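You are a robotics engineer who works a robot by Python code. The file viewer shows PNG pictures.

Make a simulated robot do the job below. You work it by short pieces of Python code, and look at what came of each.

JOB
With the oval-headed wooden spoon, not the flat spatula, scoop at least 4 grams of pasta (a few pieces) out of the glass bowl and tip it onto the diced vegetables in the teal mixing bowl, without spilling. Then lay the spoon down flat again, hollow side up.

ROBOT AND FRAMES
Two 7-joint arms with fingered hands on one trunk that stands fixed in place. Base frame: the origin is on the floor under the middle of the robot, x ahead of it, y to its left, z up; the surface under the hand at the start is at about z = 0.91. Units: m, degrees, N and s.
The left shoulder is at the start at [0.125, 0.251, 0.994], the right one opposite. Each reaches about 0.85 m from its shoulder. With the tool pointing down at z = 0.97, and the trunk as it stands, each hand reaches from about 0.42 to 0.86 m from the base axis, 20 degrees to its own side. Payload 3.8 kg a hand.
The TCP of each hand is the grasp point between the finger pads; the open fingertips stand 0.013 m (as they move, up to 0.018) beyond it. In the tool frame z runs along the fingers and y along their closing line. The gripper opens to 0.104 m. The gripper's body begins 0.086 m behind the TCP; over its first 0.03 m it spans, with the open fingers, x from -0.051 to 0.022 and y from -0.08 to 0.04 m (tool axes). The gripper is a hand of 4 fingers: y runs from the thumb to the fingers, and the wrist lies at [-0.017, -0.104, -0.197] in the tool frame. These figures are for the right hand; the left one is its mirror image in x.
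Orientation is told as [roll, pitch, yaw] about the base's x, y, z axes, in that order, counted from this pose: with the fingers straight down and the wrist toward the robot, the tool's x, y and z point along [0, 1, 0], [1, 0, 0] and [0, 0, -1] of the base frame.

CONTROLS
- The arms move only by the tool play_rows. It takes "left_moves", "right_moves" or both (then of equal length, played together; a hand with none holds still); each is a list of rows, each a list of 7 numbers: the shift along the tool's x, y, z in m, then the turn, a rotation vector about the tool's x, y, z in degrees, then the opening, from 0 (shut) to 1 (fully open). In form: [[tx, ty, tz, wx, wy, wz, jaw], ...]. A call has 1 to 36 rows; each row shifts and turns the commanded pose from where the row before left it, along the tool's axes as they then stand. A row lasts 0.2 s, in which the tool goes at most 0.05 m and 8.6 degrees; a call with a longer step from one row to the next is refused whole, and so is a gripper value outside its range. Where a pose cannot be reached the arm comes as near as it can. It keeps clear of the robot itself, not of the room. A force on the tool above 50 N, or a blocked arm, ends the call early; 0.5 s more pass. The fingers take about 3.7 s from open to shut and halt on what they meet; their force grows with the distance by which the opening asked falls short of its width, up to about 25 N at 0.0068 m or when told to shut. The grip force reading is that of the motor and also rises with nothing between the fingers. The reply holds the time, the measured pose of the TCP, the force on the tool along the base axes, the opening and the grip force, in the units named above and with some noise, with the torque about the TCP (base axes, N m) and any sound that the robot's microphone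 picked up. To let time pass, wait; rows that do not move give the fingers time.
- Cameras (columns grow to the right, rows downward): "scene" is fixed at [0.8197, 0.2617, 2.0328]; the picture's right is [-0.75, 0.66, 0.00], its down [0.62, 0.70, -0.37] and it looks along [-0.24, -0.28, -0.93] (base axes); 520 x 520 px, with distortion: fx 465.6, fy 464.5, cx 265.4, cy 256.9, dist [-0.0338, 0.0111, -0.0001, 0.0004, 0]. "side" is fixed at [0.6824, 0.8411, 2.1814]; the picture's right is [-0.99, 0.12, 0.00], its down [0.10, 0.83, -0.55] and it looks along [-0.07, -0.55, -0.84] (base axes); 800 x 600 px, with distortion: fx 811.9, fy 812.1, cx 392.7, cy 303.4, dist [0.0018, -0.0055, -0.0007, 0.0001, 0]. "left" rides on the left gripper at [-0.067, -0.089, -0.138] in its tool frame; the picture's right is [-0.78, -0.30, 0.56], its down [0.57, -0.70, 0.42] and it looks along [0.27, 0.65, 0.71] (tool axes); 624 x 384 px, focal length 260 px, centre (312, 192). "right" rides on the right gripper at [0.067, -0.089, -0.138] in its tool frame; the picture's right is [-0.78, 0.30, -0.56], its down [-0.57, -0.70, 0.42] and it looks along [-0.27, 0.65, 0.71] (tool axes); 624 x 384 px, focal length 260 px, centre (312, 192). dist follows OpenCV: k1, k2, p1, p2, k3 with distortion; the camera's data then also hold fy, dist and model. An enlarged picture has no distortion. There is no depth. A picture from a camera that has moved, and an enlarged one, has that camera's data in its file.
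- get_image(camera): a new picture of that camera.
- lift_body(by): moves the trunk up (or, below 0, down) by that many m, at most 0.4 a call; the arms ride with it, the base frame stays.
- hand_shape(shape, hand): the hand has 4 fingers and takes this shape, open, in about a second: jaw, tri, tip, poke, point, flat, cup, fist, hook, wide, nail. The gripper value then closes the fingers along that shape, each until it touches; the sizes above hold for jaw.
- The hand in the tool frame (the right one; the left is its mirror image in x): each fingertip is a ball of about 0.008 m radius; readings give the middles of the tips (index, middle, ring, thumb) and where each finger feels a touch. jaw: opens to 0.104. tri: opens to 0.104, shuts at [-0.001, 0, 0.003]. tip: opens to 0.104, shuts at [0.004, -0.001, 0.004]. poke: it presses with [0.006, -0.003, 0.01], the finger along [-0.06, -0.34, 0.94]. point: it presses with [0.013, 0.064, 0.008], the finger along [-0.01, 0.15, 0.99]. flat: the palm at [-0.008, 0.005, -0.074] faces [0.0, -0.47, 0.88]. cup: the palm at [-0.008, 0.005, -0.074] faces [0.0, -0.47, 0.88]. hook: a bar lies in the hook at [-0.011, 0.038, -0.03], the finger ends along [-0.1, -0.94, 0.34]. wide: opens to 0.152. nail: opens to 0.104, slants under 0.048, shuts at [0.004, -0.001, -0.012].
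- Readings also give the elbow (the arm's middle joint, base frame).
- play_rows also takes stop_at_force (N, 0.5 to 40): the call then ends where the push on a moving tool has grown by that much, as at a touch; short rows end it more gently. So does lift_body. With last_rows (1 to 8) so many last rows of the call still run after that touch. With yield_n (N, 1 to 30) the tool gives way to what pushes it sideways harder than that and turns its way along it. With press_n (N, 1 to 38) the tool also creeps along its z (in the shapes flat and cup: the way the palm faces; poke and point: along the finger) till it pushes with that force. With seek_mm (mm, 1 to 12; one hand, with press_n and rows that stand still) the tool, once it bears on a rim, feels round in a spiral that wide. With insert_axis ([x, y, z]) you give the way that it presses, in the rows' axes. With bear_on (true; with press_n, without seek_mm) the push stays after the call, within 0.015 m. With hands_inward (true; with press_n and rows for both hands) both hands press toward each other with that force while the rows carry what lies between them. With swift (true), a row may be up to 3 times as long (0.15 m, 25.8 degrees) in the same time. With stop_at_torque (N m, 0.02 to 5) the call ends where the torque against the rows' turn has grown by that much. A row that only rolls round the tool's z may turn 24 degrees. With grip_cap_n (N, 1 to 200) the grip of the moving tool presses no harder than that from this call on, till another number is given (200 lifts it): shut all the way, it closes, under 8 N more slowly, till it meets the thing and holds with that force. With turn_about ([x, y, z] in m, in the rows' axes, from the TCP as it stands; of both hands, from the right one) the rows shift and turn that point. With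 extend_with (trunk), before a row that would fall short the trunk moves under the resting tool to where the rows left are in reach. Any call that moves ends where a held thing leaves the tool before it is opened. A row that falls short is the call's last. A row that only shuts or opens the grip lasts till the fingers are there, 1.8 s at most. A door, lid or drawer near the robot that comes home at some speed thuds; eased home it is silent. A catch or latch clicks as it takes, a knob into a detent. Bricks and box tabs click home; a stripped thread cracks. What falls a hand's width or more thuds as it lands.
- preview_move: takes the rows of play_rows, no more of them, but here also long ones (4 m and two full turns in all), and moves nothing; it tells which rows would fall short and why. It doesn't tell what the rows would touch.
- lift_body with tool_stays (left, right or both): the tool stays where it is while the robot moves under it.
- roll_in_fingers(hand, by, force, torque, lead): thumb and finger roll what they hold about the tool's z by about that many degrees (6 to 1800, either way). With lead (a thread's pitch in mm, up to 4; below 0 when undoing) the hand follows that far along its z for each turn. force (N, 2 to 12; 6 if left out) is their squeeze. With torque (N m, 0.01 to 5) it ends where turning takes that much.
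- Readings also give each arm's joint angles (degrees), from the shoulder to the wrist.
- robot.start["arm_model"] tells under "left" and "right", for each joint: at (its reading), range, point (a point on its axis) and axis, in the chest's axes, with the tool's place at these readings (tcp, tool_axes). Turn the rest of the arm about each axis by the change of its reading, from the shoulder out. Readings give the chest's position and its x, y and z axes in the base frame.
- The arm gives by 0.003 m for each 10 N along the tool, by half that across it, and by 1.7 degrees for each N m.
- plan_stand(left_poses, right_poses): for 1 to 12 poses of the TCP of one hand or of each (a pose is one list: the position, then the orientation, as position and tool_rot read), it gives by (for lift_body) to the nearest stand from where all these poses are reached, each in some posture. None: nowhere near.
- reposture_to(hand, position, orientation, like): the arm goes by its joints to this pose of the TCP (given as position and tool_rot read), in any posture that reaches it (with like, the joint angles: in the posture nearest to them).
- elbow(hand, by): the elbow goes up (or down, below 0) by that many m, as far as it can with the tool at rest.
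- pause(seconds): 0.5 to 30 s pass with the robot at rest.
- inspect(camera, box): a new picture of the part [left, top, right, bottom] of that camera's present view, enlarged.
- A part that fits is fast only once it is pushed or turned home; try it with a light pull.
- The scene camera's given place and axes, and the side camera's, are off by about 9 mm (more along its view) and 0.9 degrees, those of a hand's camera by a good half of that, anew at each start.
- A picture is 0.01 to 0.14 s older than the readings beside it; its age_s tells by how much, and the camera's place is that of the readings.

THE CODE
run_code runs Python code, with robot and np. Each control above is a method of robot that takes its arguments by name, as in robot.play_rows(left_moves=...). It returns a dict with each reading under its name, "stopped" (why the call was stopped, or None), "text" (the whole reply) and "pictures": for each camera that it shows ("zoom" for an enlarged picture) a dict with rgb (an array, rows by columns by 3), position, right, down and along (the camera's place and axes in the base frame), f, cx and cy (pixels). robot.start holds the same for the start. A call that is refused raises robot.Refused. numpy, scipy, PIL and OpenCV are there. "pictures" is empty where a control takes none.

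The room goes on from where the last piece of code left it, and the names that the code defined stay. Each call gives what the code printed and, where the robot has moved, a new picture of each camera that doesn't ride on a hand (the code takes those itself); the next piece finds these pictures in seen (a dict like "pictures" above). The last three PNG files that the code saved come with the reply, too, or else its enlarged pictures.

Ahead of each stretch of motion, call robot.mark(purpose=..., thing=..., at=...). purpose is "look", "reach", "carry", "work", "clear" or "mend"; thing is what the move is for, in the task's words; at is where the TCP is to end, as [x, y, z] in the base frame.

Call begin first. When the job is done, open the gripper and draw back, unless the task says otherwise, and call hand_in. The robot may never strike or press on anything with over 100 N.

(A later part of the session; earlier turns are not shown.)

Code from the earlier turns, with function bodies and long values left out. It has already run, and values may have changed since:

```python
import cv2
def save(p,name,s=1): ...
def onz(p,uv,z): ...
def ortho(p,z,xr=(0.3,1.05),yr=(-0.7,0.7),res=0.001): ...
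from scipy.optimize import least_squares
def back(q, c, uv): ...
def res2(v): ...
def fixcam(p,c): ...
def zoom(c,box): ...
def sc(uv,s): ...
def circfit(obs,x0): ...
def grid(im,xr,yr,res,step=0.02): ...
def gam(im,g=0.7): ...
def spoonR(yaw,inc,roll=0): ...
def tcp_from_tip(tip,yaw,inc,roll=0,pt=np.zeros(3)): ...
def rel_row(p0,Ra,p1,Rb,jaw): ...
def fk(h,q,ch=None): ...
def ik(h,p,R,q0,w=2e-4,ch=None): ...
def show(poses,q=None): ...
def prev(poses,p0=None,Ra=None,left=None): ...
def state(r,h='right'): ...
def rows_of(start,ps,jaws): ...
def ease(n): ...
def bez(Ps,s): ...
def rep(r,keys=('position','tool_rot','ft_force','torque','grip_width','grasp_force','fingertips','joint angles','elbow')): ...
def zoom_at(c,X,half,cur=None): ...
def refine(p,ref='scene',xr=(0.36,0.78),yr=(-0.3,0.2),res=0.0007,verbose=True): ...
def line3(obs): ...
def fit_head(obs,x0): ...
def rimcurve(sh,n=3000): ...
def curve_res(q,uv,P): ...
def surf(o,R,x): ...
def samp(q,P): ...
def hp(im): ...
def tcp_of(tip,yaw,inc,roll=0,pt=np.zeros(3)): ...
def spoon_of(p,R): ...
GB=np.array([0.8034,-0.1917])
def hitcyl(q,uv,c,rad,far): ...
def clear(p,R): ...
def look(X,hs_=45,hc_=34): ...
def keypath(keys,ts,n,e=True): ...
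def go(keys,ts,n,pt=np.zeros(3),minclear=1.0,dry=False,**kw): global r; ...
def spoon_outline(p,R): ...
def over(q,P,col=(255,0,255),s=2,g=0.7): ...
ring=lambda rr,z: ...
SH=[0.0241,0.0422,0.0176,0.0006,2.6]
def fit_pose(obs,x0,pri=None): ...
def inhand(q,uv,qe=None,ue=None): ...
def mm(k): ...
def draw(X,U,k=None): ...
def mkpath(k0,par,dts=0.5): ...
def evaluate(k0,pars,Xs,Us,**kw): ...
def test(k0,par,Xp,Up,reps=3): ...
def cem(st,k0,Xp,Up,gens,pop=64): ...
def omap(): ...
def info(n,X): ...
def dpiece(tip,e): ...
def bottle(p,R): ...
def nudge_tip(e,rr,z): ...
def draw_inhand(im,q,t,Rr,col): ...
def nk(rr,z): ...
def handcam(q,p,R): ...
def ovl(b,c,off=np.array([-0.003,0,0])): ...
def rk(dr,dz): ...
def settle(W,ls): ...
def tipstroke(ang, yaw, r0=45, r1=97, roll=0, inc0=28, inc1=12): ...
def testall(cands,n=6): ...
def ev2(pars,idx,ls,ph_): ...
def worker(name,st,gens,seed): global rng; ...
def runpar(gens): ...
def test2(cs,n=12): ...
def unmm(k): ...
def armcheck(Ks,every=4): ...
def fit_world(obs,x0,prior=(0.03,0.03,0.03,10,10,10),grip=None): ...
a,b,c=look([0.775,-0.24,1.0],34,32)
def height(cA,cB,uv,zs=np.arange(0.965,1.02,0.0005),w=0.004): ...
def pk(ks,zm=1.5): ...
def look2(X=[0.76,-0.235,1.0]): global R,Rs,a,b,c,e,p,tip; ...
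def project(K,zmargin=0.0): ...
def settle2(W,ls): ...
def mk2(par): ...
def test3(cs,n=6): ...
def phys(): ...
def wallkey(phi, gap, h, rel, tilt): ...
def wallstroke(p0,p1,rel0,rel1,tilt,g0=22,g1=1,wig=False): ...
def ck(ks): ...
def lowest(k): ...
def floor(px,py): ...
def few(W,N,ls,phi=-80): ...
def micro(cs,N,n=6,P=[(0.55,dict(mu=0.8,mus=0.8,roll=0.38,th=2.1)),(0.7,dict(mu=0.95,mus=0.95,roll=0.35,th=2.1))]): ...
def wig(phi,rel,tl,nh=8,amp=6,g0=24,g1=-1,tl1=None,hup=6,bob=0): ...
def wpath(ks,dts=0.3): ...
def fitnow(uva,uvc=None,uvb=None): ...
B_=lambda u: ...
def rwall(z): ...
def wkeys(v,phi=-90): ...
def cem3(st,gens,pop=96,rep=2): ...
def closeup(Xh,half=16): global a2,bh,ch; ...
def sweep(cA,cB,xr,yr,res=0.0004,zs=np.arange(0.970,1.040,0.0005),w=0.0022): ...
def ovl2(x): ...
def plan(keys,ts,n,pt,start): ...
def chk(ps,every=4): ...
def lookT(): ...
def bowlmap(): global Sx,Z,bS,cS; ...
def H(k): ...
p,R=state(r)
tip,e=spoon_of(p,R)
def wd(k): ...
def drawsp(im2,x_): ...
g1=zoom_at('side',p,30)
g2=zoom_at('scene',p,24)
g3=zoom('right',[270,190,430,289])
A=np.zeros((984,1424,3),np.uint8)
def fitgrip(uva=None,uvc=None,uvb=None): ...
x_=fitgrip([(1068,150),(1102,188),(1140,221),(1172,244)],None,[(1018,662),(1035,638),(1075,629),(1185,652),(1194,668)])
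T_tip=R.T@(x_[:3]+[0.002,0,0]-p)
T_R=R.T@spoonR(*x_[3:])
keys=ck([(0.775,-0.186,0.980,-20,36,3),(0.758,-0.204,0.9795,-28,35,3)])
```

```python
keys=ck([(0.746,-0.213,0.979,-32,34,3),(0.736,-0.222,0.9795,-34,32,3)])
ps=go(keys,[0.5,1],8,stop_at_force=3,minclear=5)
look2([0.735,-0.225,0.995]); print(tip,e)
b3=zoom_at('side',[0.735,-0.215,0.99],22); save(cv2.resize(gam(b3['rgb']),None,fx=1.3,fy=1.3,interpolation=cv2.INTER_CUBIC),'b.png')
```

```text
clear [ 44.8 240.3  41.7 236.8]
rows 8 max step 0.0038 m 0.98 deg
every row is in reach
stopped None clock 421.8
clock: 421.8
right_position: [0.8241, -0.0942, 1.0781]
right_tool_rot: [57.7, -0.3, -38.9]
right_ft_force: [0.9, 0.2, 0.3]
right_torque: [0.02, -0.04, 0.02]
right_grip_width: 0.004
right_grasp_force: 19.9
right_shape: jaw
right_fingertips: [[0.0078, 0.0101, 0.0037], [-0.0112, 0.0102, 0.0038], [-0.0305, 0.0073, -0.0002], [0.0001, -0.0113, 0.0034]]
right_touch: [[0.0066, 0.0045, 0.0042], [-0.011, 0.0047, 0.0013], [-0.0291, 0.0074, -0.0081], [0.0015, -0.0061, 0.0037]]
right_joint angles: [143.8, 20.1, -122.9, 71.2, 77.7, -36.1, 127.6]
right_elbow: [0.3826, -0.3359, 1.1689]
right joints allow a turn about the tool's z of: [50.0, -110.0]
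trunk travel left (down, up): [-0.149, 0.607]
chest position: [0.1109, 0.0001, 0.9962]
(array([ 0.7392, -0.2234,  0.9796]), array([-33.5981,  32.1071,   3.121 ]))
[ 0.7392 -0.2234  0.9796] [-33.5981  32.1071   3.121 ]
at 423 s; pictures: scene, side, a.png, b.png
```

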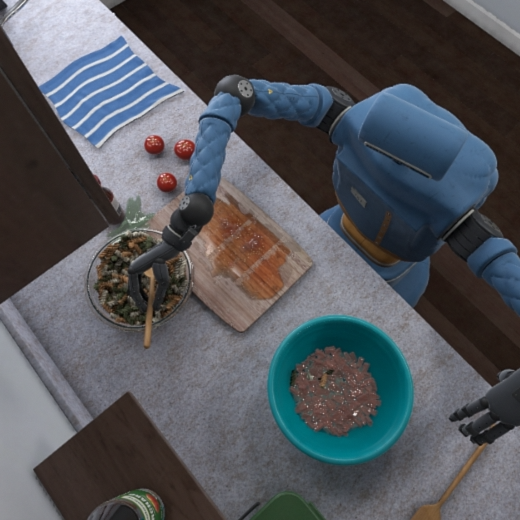

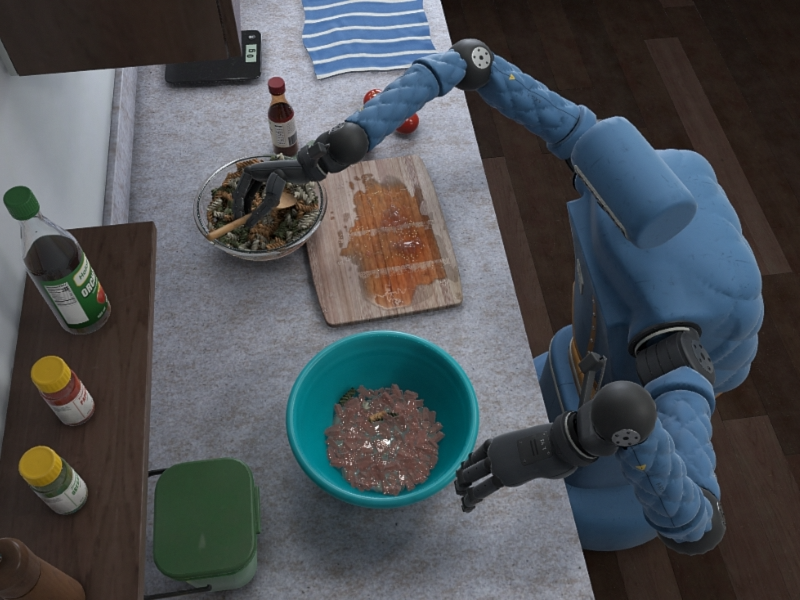

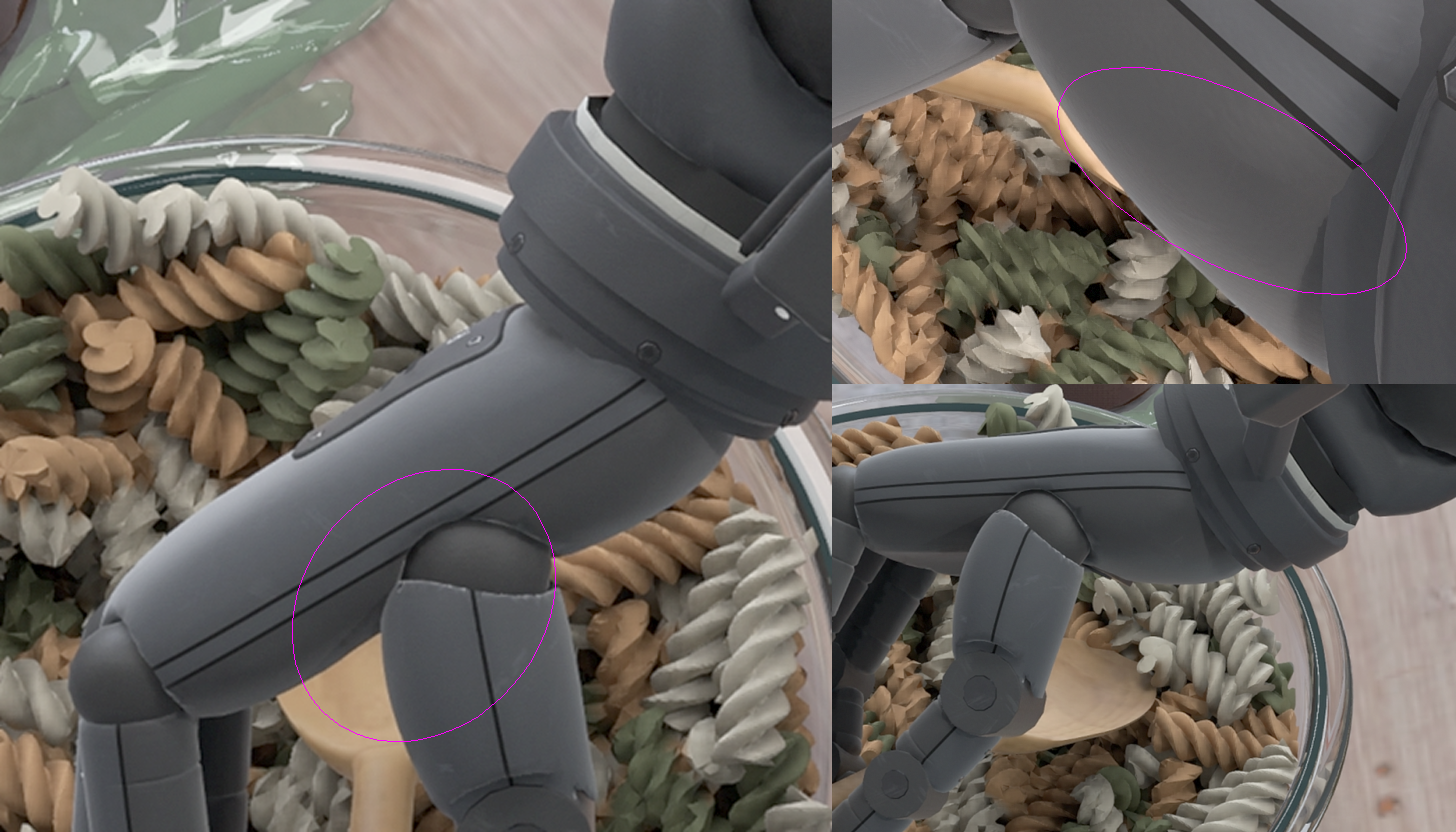

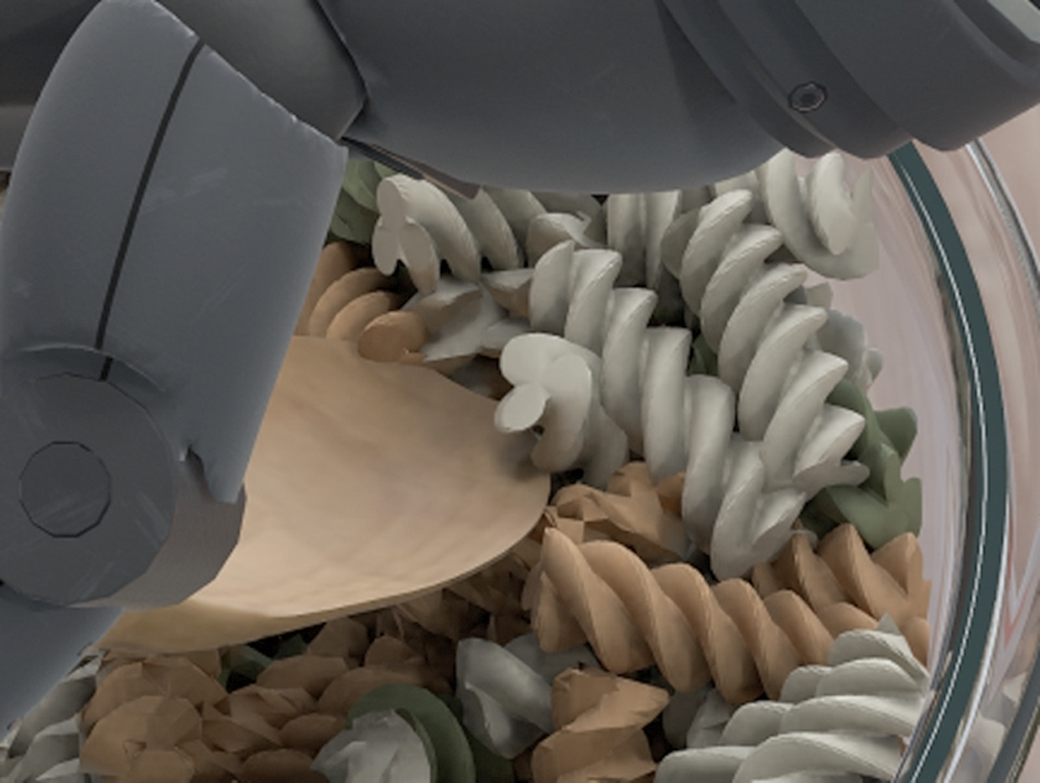

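```python
x_=fitgrip([(1075,140),(1100,170),(1122,189)],[(279,697),(295,725),(330,750)],[(1157,690),(1140,662),(1100,646),(1070,638),(1140,720),(1100,734),(1050,740)])
print(tip,e); ovl2(x_)
```

```text
true [  0.7448  -0.2284   0.9783 -30.2626  32.4147   6.1227] slide 1.0 3.0
[ 0.7392 -0.2234  0.9796] [-33.5981  32.1071   3.121 ]
at 423 s; pictures: a.png
```

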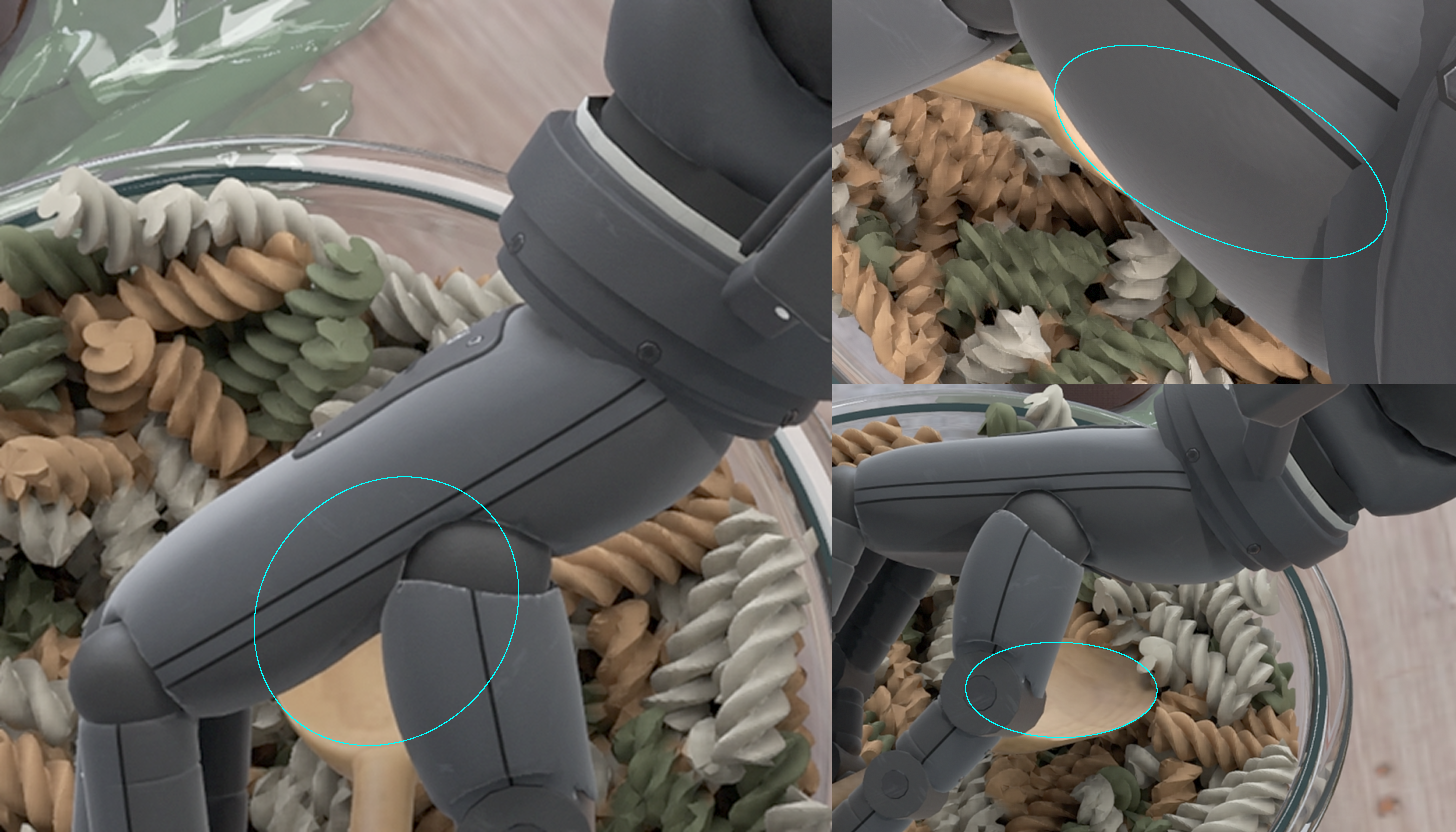

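```python
keys=ck([(0.730,-0.226,0.980,-35,31,3),(0.722,-0.228,0.981,-37,29,3)])
ps=go(keys,[0.5,1],5,stop_at_force=3,minclear=5)
look2([0.73,-0.225,0.995]); print(tip,e)
b3=zoom_at('side',[0.728,-0.215,0.99],22); save(cv2.resize(gam(b3['rgb']),None,fx=1.3,fy=1.3,interpolation=cv2.INTER_CUBIC),'b.png')
```

```text
clear [ 32.4 252.5  47.2 249. ]
rows 5 max step 0.0025 m 1.26 deg
every row is in reach
stopped None clock 427.5
clock: 427.5
right_position: [0.8199, -0.1009, 1.0691]
right_tool_rot: [54.5, -0.2, -42.1]
right_ft_force: [0.4, 1.1, -0.4]
right_torque: [-0.01, 0.01, 0.03]
right_grip_width: 0.0039
right_grasp_force: 19.7
right_shape: jaw
right_fingertips: [[0.0078, 0.0101, 0.0037], [-0.0109, 0.009, 0.0035], [-0.0297, 0.0063, -0.0009], [0.0013, -0.0111, 0.003]]
right_touch: [[0.0074, 0.0051, 0.0042], [-0.0095, 0.0054, 0.0007], [-0.0281, 0.0062, -0.0076], [0.0005, -0.0056, 0.0032]]
right_joint angles: [143.3, 20.1, -120.8, 72.1, 76.1, -42.6, 128.0]
right_elbow: [0.3832, -0.3419, 1.1669]
right joints allow a turn about the tool's z of: [50.0, -120.0]
trunk travel left (down, up): [-0.149, 0.607]
chest position: [0.1117, 0.0014, 0.9983]
(array([ 0.7243, -0.2289,  0.9794]), array([-37.0411,  28.9292,   2.6701]))
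[ 0.7243 -0.2289  0.9794] [-37.0411  28.9292   2.6701]
at 428 s; pictures: scene, side, a.png, b.png
```

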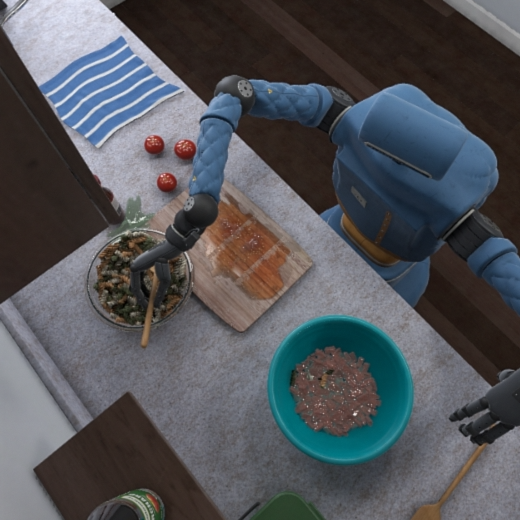

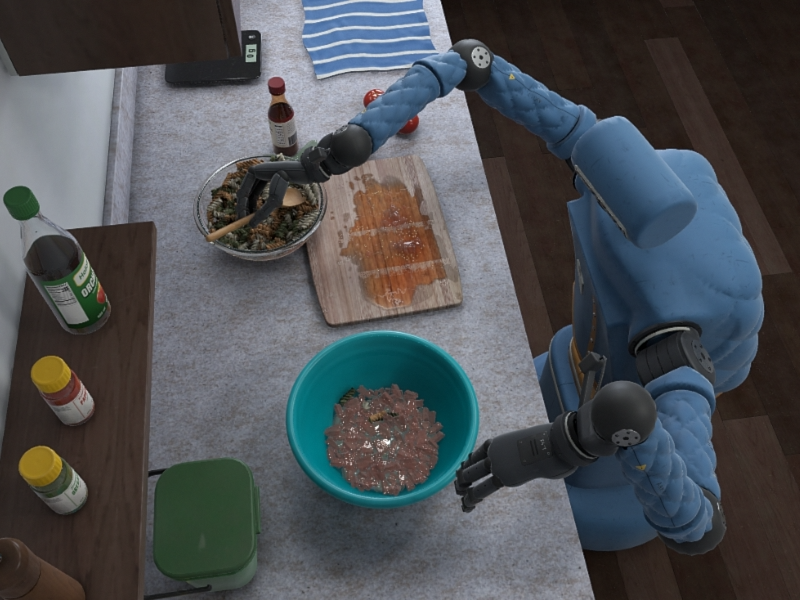

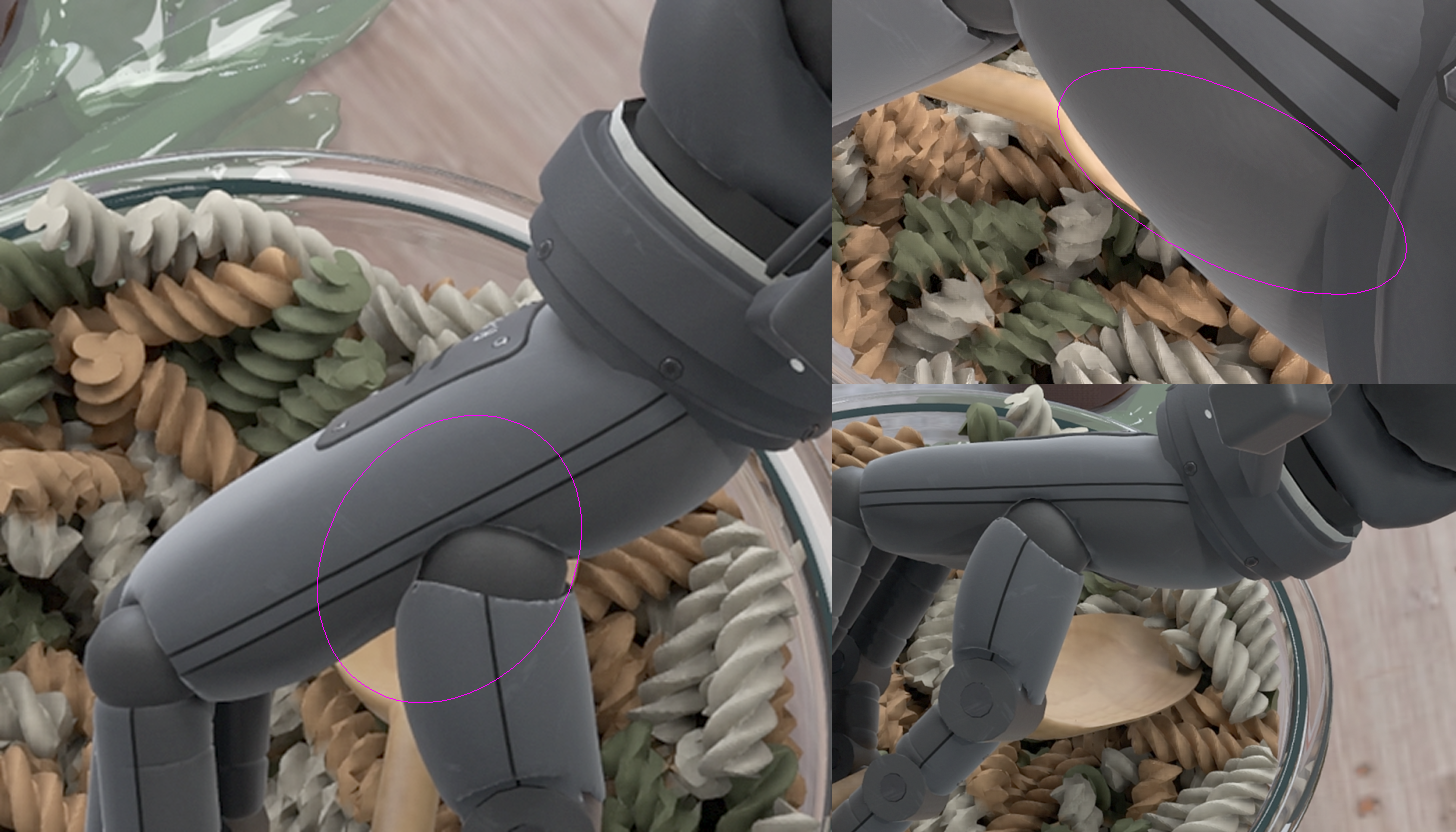

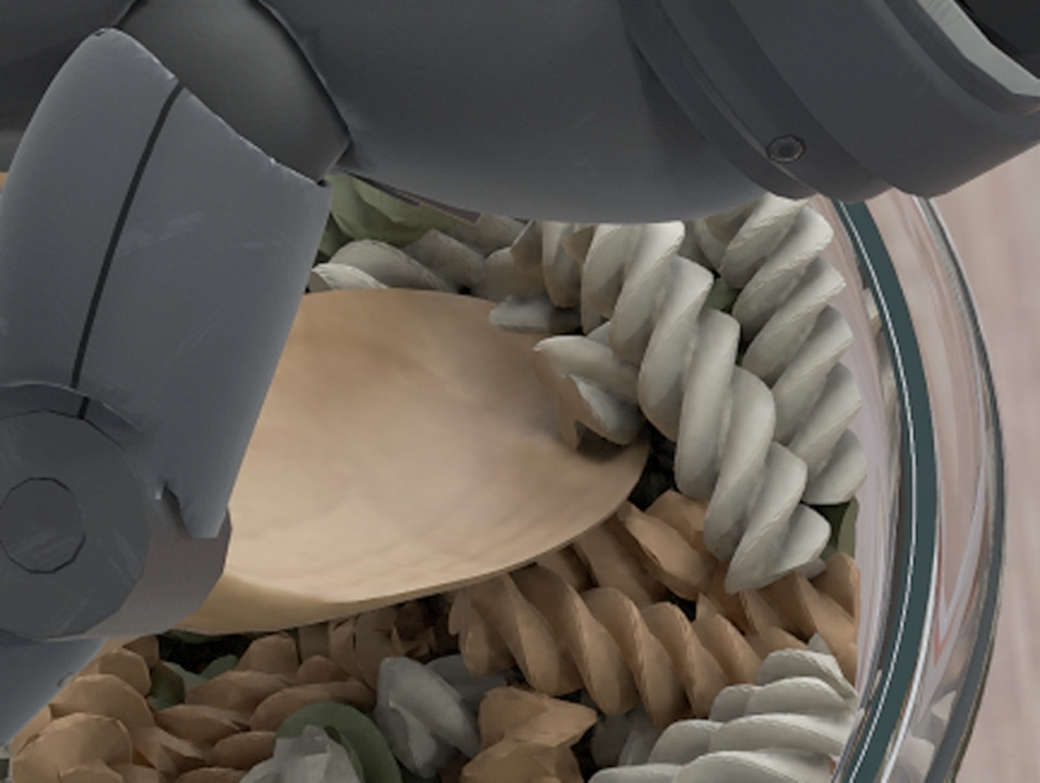

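```python
x_=fitgrip([(1075,143),(1100,175),(1138,211)],[(337,668),(360,690),(390,703),(576,570)],[(1200,672),(1175,635),(1140,618),(1090,614),(1185,697),(1140,716),(1080,727)])
print(tip,e)
for nm,uv in [('W2a',(780,235)),('W2b',(810,350)),('W2c',(820,470)),('W1a',(620,260)),('W1b',(710,400)),('W1c',(780,540)),('S',(590,385))]:
    print(nm,[(z,*onz(b3,sc(uv,1.3),z)[0][:2].round(3).tolist(),round(float(rwall((z-0.9)*1000)-np.hypot(*(onz(b3,sc(uv,1.3),z)[0][:2]-GB))*1000),1)) for z in (0.99,0.995,1.0,1.005)])
ovl2(x_)
```

```text
true [  0.7234  -0.2313   0.9823 -36.2043  27.9346   4.6786] slide -0.3 3.7
[ 0.7243 -0.2289  0.9794] [-37.0411  28.9292   2.6701]
W2a [(0.99, 0.699, -0.237, -4.0), (0.995, 0.699, -0.233, -0.2), (1.0, 0.699, -0.228, 3.5), (1.005, 0.699, -0.224, 7.1)]
W2b [(0.99, 0.697, -0.22, -0.2), (0.995, 0.697, -0.216, 3.0), (1.0, 0.697, -0.211, 6.0), (1.005, 0.697, -0.207, 8.9)]
W2c [(0.99, 0.697, -0.203, 3.2), (0.995, 0.697, -0.198, 5.7), (1.0, 0.697, -0.194, 8.1), (1.005, 0.697, -0.19, 10.2)]
W1a [(0.99, 0.717, -0.236, 12.7), (0.995, 0.717, -0.231, 16.8), (1.0, 0.717, -0.227, 20.6), (1.005, 0.716, -0.223, 24.3)]
W1b [(0.99, 0.708, -0.214, 12.3), (0.995, 0.708, -0.21, 15.4), (1.0, 0.708, -0.206, 18.2), (1.005, 0.708, -0.201, 20.8)]
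W1c [(0.99, 0.702, -0.193, 8.9), (0.995, 0.702, -0.189, 11.0), (1.0, 0.702, -0.185, 12.9), (1.005, 0.702, -0.18, 14.7)]
S [(0.99, 0.721, -0.218, 23.8), (0.995, 0.721, -0.214, 27.1), (1.0, 0.721, -0.209, 30.2), (1.005, 0.721, -0.205, 33.0)]
at 428 s; pictures: a.png
```

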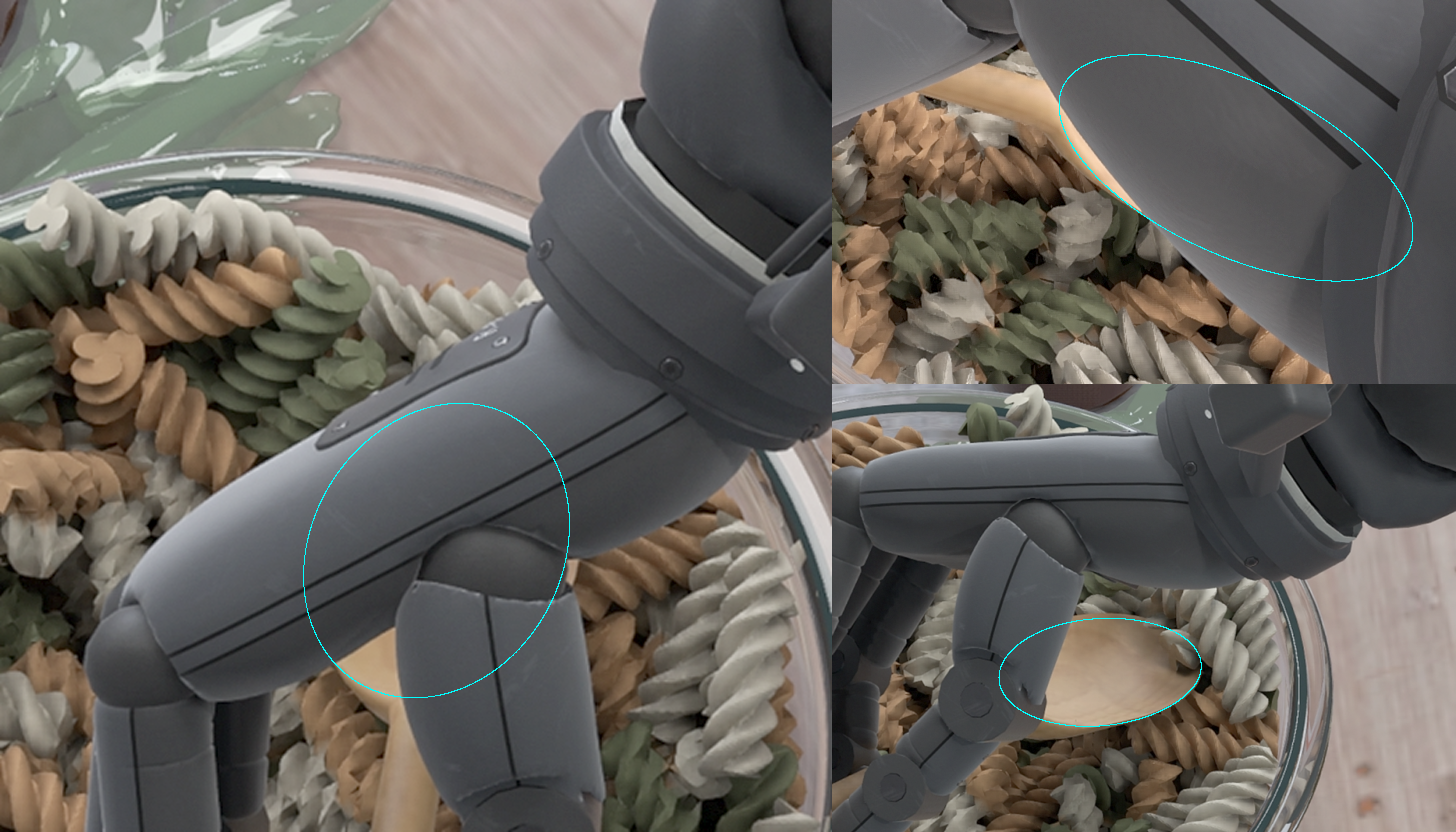

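```python
import time
t0=time.time(); o=robot.preview_move(right_moves=[[0,0,0,0,0,0,0]]); print(time.time()-t0,list(o.keys()))
t0=time.time(); o=robot.get_image(camera='left'); print(time.time()-t0,list(o.keys())); print(o['text'])
for i in range(4):
    o=robot.get_image(camera='left'); print(o.get('right_ft_force'),o.get('right_torque'),o.get('clock'))
```

```text
10.288355112075806 ['stopped', 'text', 'every row is in reach', 'right fingertips at the last pose, as now bent (base frame)', 'pictures']
2.6917402744293213 ['stopped', 'text', 'taken', 'pictures']
taken
None None None
None None None
None None None
None None None
at 432 s; pictures: scene, side
```

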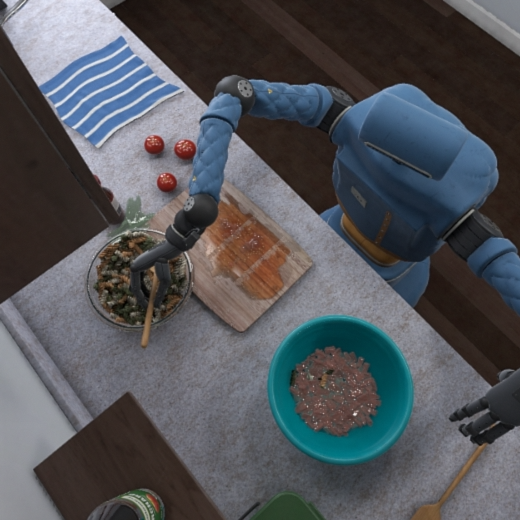

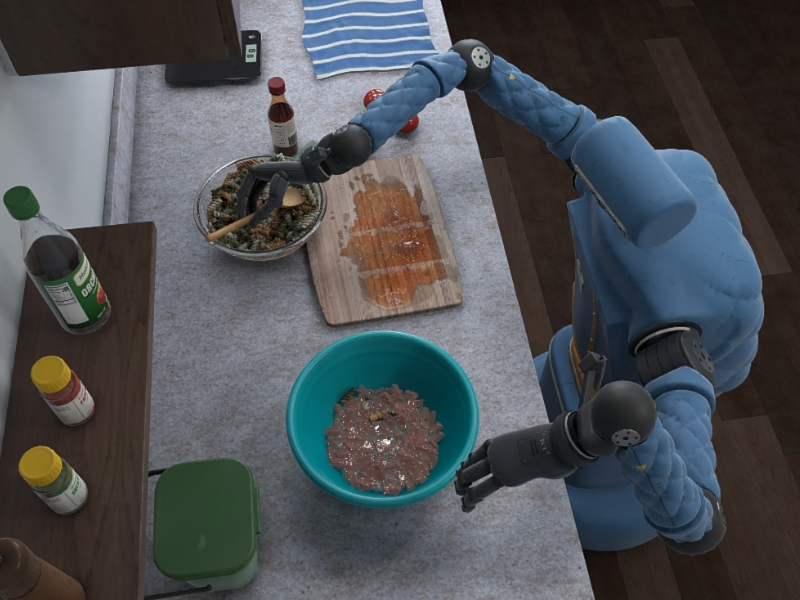

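```python
keys=[(0.7275,-0.2235,0.9835,-35,24,3),(0.733,-0.216,0.995,-28,15,3),(0.745,-0.205,1.018,-12,7,3),(0.765,-0.185,1.036,8,2,2)]
pe,_=tcp_of(keys[-1][:3],*keys[-1][3:]); robot.mark(purpose='carry',thing='pasta on the spoon',at=[float(v) for v in pe])
ps=go(keys,[0.2,0.42,0.7,1.0],22,minclear=5)
look2([0.745,-0.205,1.0]); print(tip,e)
```

```text
clear [ 14.1  46.6   2.7 141.1]
rows 22 max step 0.0100 m 3.80 deg
every row is in reach
NOT RUN
[ 0.7243 -0.2289  0.9794] [-37.0411  28.9292   2.6701]
at 432 s; pictures: scene, side, a.png
```

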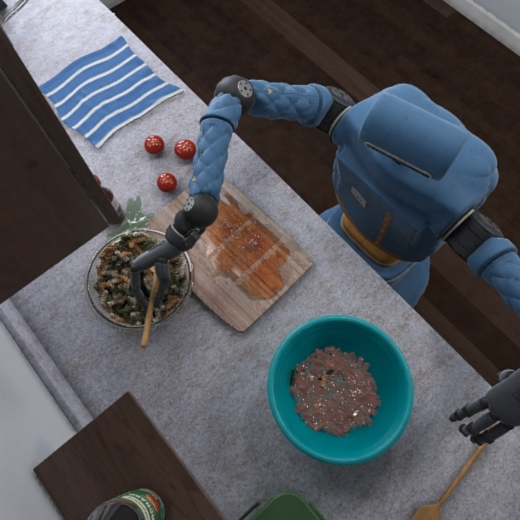

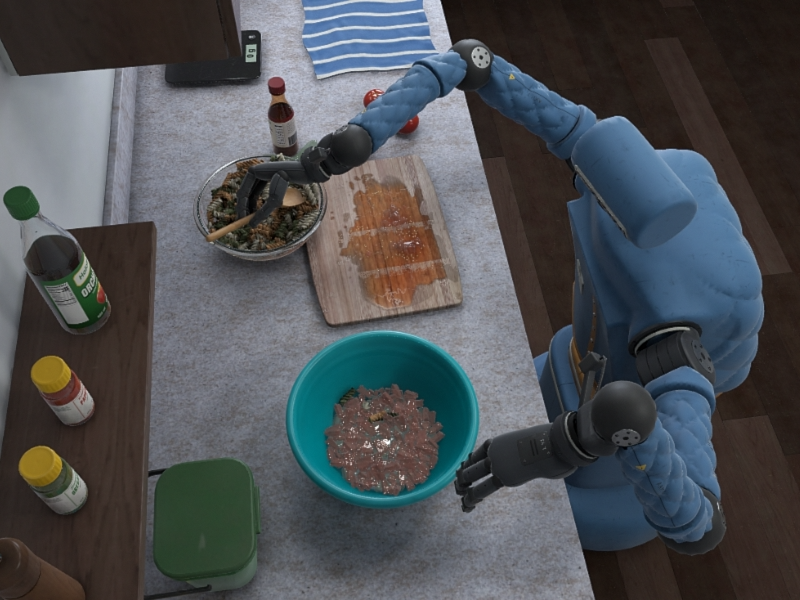

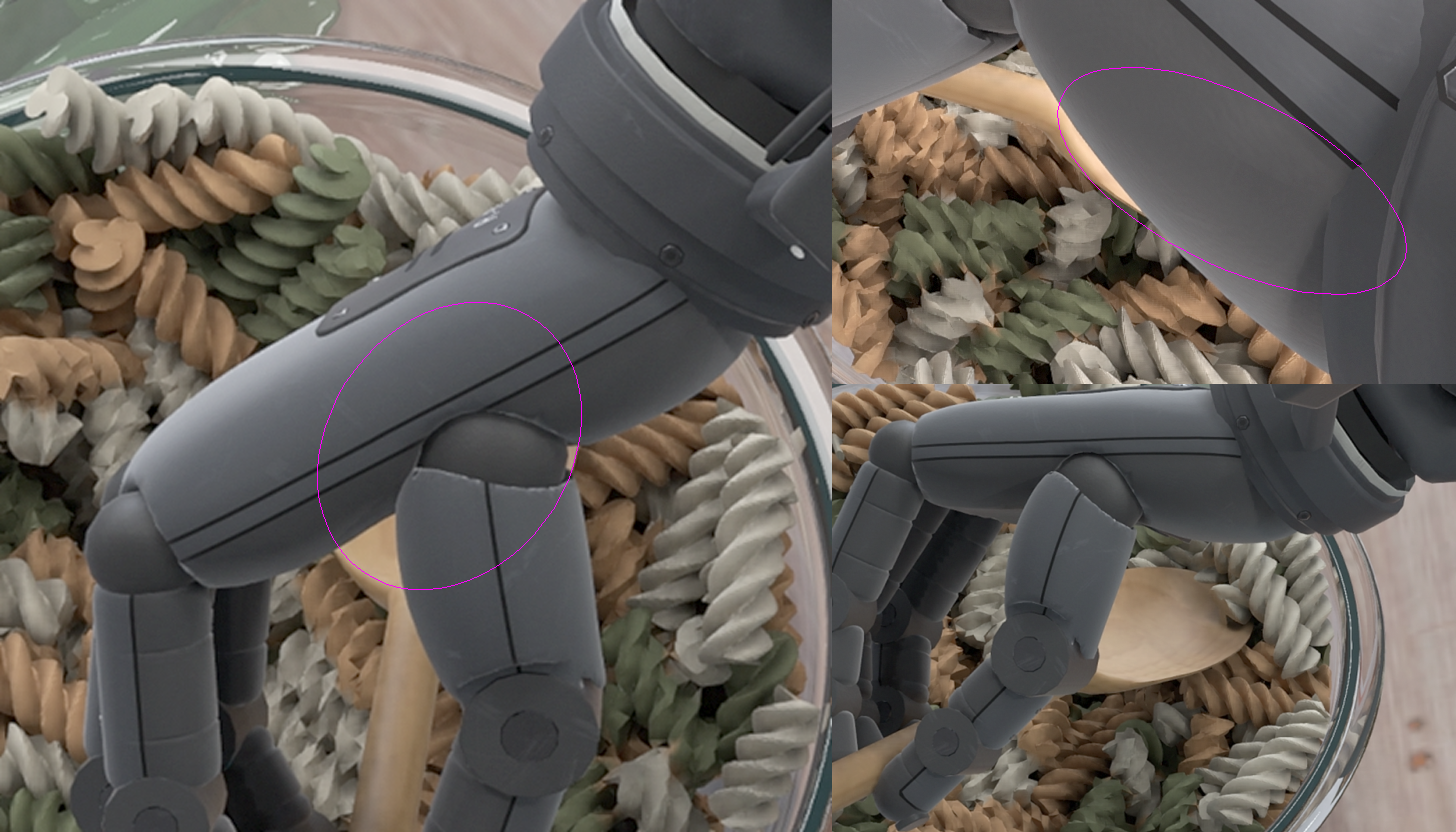

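```python
keys=[(0.7275,-0.2235,0.9835,-35,24,3),(0.734,-0.215,0.999,-28,16,3),(0.746,-0.204,1.026,-12,8,3),(0.768,-0.180,1.044,8,2,2)]
ps=go(keys,[0.2,0.42,0.7,1.0],22,minclear=5)
look2([0.745,-0.205,1.0]); print(tip,e)
```

```text
clear [ 23.   46.2  11.2 138.3]
rows 22 max step 0.0100 m 3.81 deg
every row is in reach
stopped None clock 440.3
clock: 440.3
right_position: [0.7402, 0.0021, 1.0504]
right_tool_rot: [27.6, -1.8, 3.5]
right_ft_force: [-0.3, -0.8, 0.7]
right_torque: [0.0, 0.03, 0.0]
right_grip_width: 0.0045
right_grasp_force: 20.2
right_shape: jaw
right_fingertips: [[0.0078, 0.0101, 0.0037], [-0.0114, 0.0107, 0.0048], [-0.0297, 0.0057, 0.0], [0.0002, -0.0101, 0.0027]]
right_touch: [[0.0066, 0.0047, 0.0036], [-0.0101, 0.0045, 0.0012], [-0.0286, 0.0076, -0.0078], [0.0012, -0.0065, 0.0022]]
right_joint angles: [135.1, 13.2, -100.3, 57.8, 106.2, -56.2, 52.3]
right_elbow: [0.4061, -0.2955, 1.1436]
right joints allow a turn about the tool's z of: [40.0, -60.0]
trunk travel left (down, up): [-0.149, 0.607]
chest position: [0.1117, 0.0016, 0.9985]
(array([ 0.7661, -0.1792,  1.0428]), array([7.8969, 1.9942, 2.0001]))
[ 0.7661 -0.1792  1.0428] [7.8969 1.9942 2.0001]
at 440 s; pictures: scene, side, a.png
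```

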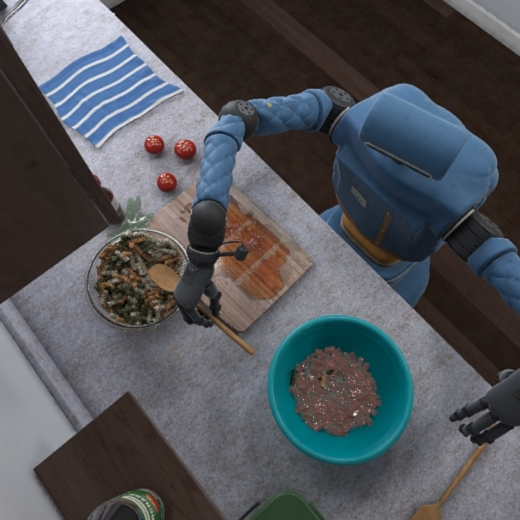

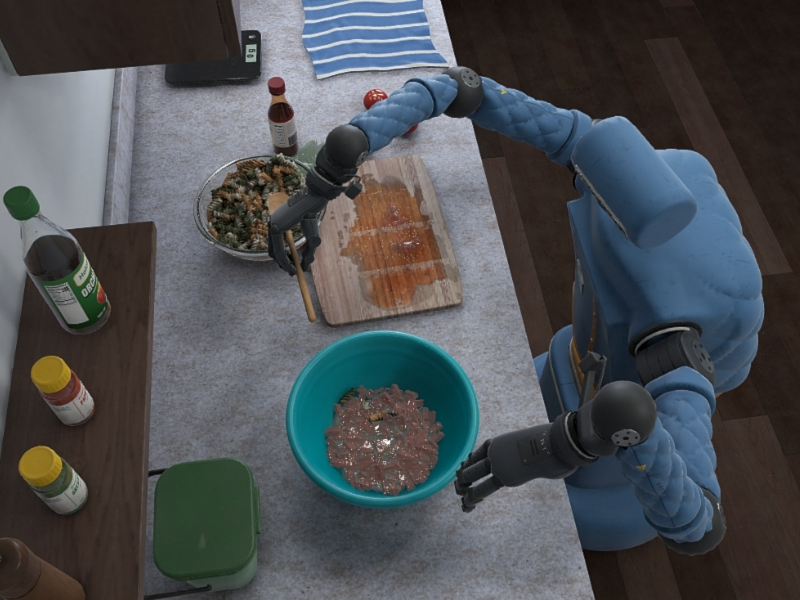

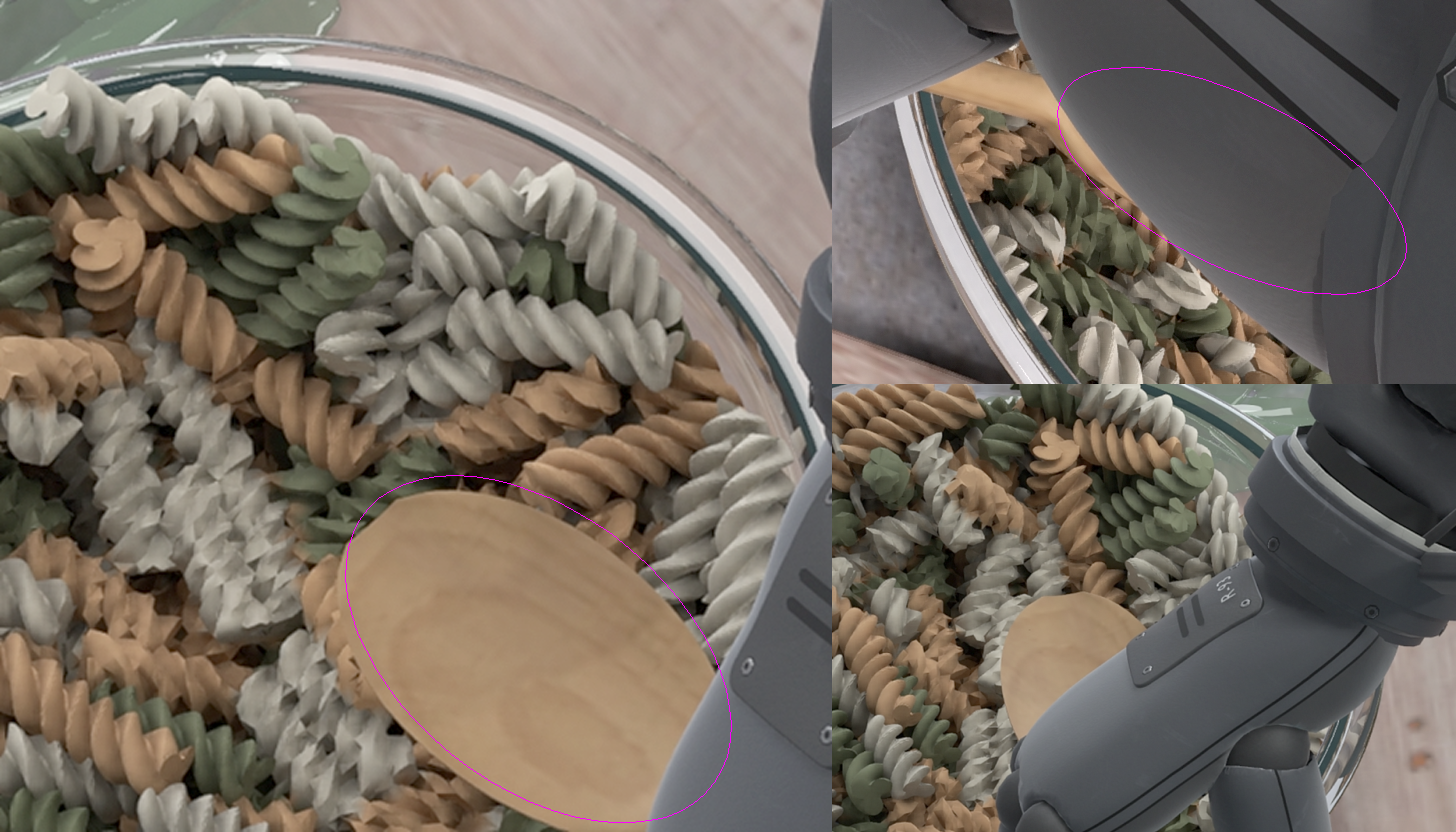

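```python
x_=fitgrip([(1075,143),(1100,175),(1125,196)],[(348,550),(350,620),(390,705),(470,785),(560,828),(385,505),(450,490),(530,505),(620,555),(700,645)],[(1002,660),(1012,725),(1030,602),(1080,592),(1130,612)])
print(tip,e)
xr,yr=(0.70,0.87),(-0.315,-0.145)
cS=zoom_at('scene',[0.785,-0.23,0.99],42); bS=zoom_at('side',[0.785,-0.23,0.99],42)
Z,Sx=sweep(cS,bS,xr,yr,res=0.0004,zs=np.arange(0.962,1.02,0.0005),w=0.0022)
im2=grid(gam(ortho(cS,0.988,xr,yr,0.0004/3)[0]),xr,yr,0.0004/3)
for i in range(7,Z.shape[0],12):
    for j in range(7,Z.shape[1],12):
        if Sx[i,j]>0.74: cv2.putText(im2,'%d'%round((Z[i,j]-1)*1000),(int(j*3)-12,int(i*3)+5),0,0.38,(0,255,255) if Z[i,j]<1.002 else (255,0,0),1,cv2.LINE_AA)
save(im2,'a.png'); save(cv2.resize(gam(bS['rgb']),None,fx=1.7,fy=1.7,interpolation=cv2.INTER_CUBIC),'b.png')
```

```text
true [ 0.7672 -0.1749  1.0497  9.0692 -0.1703  1.5397] slide -3.8 2.6
[ 0.7661 -0.1792  1.0428] [7.8969 1.9942 2.0001]
at 440 s; pictures: a.png, b.png
```

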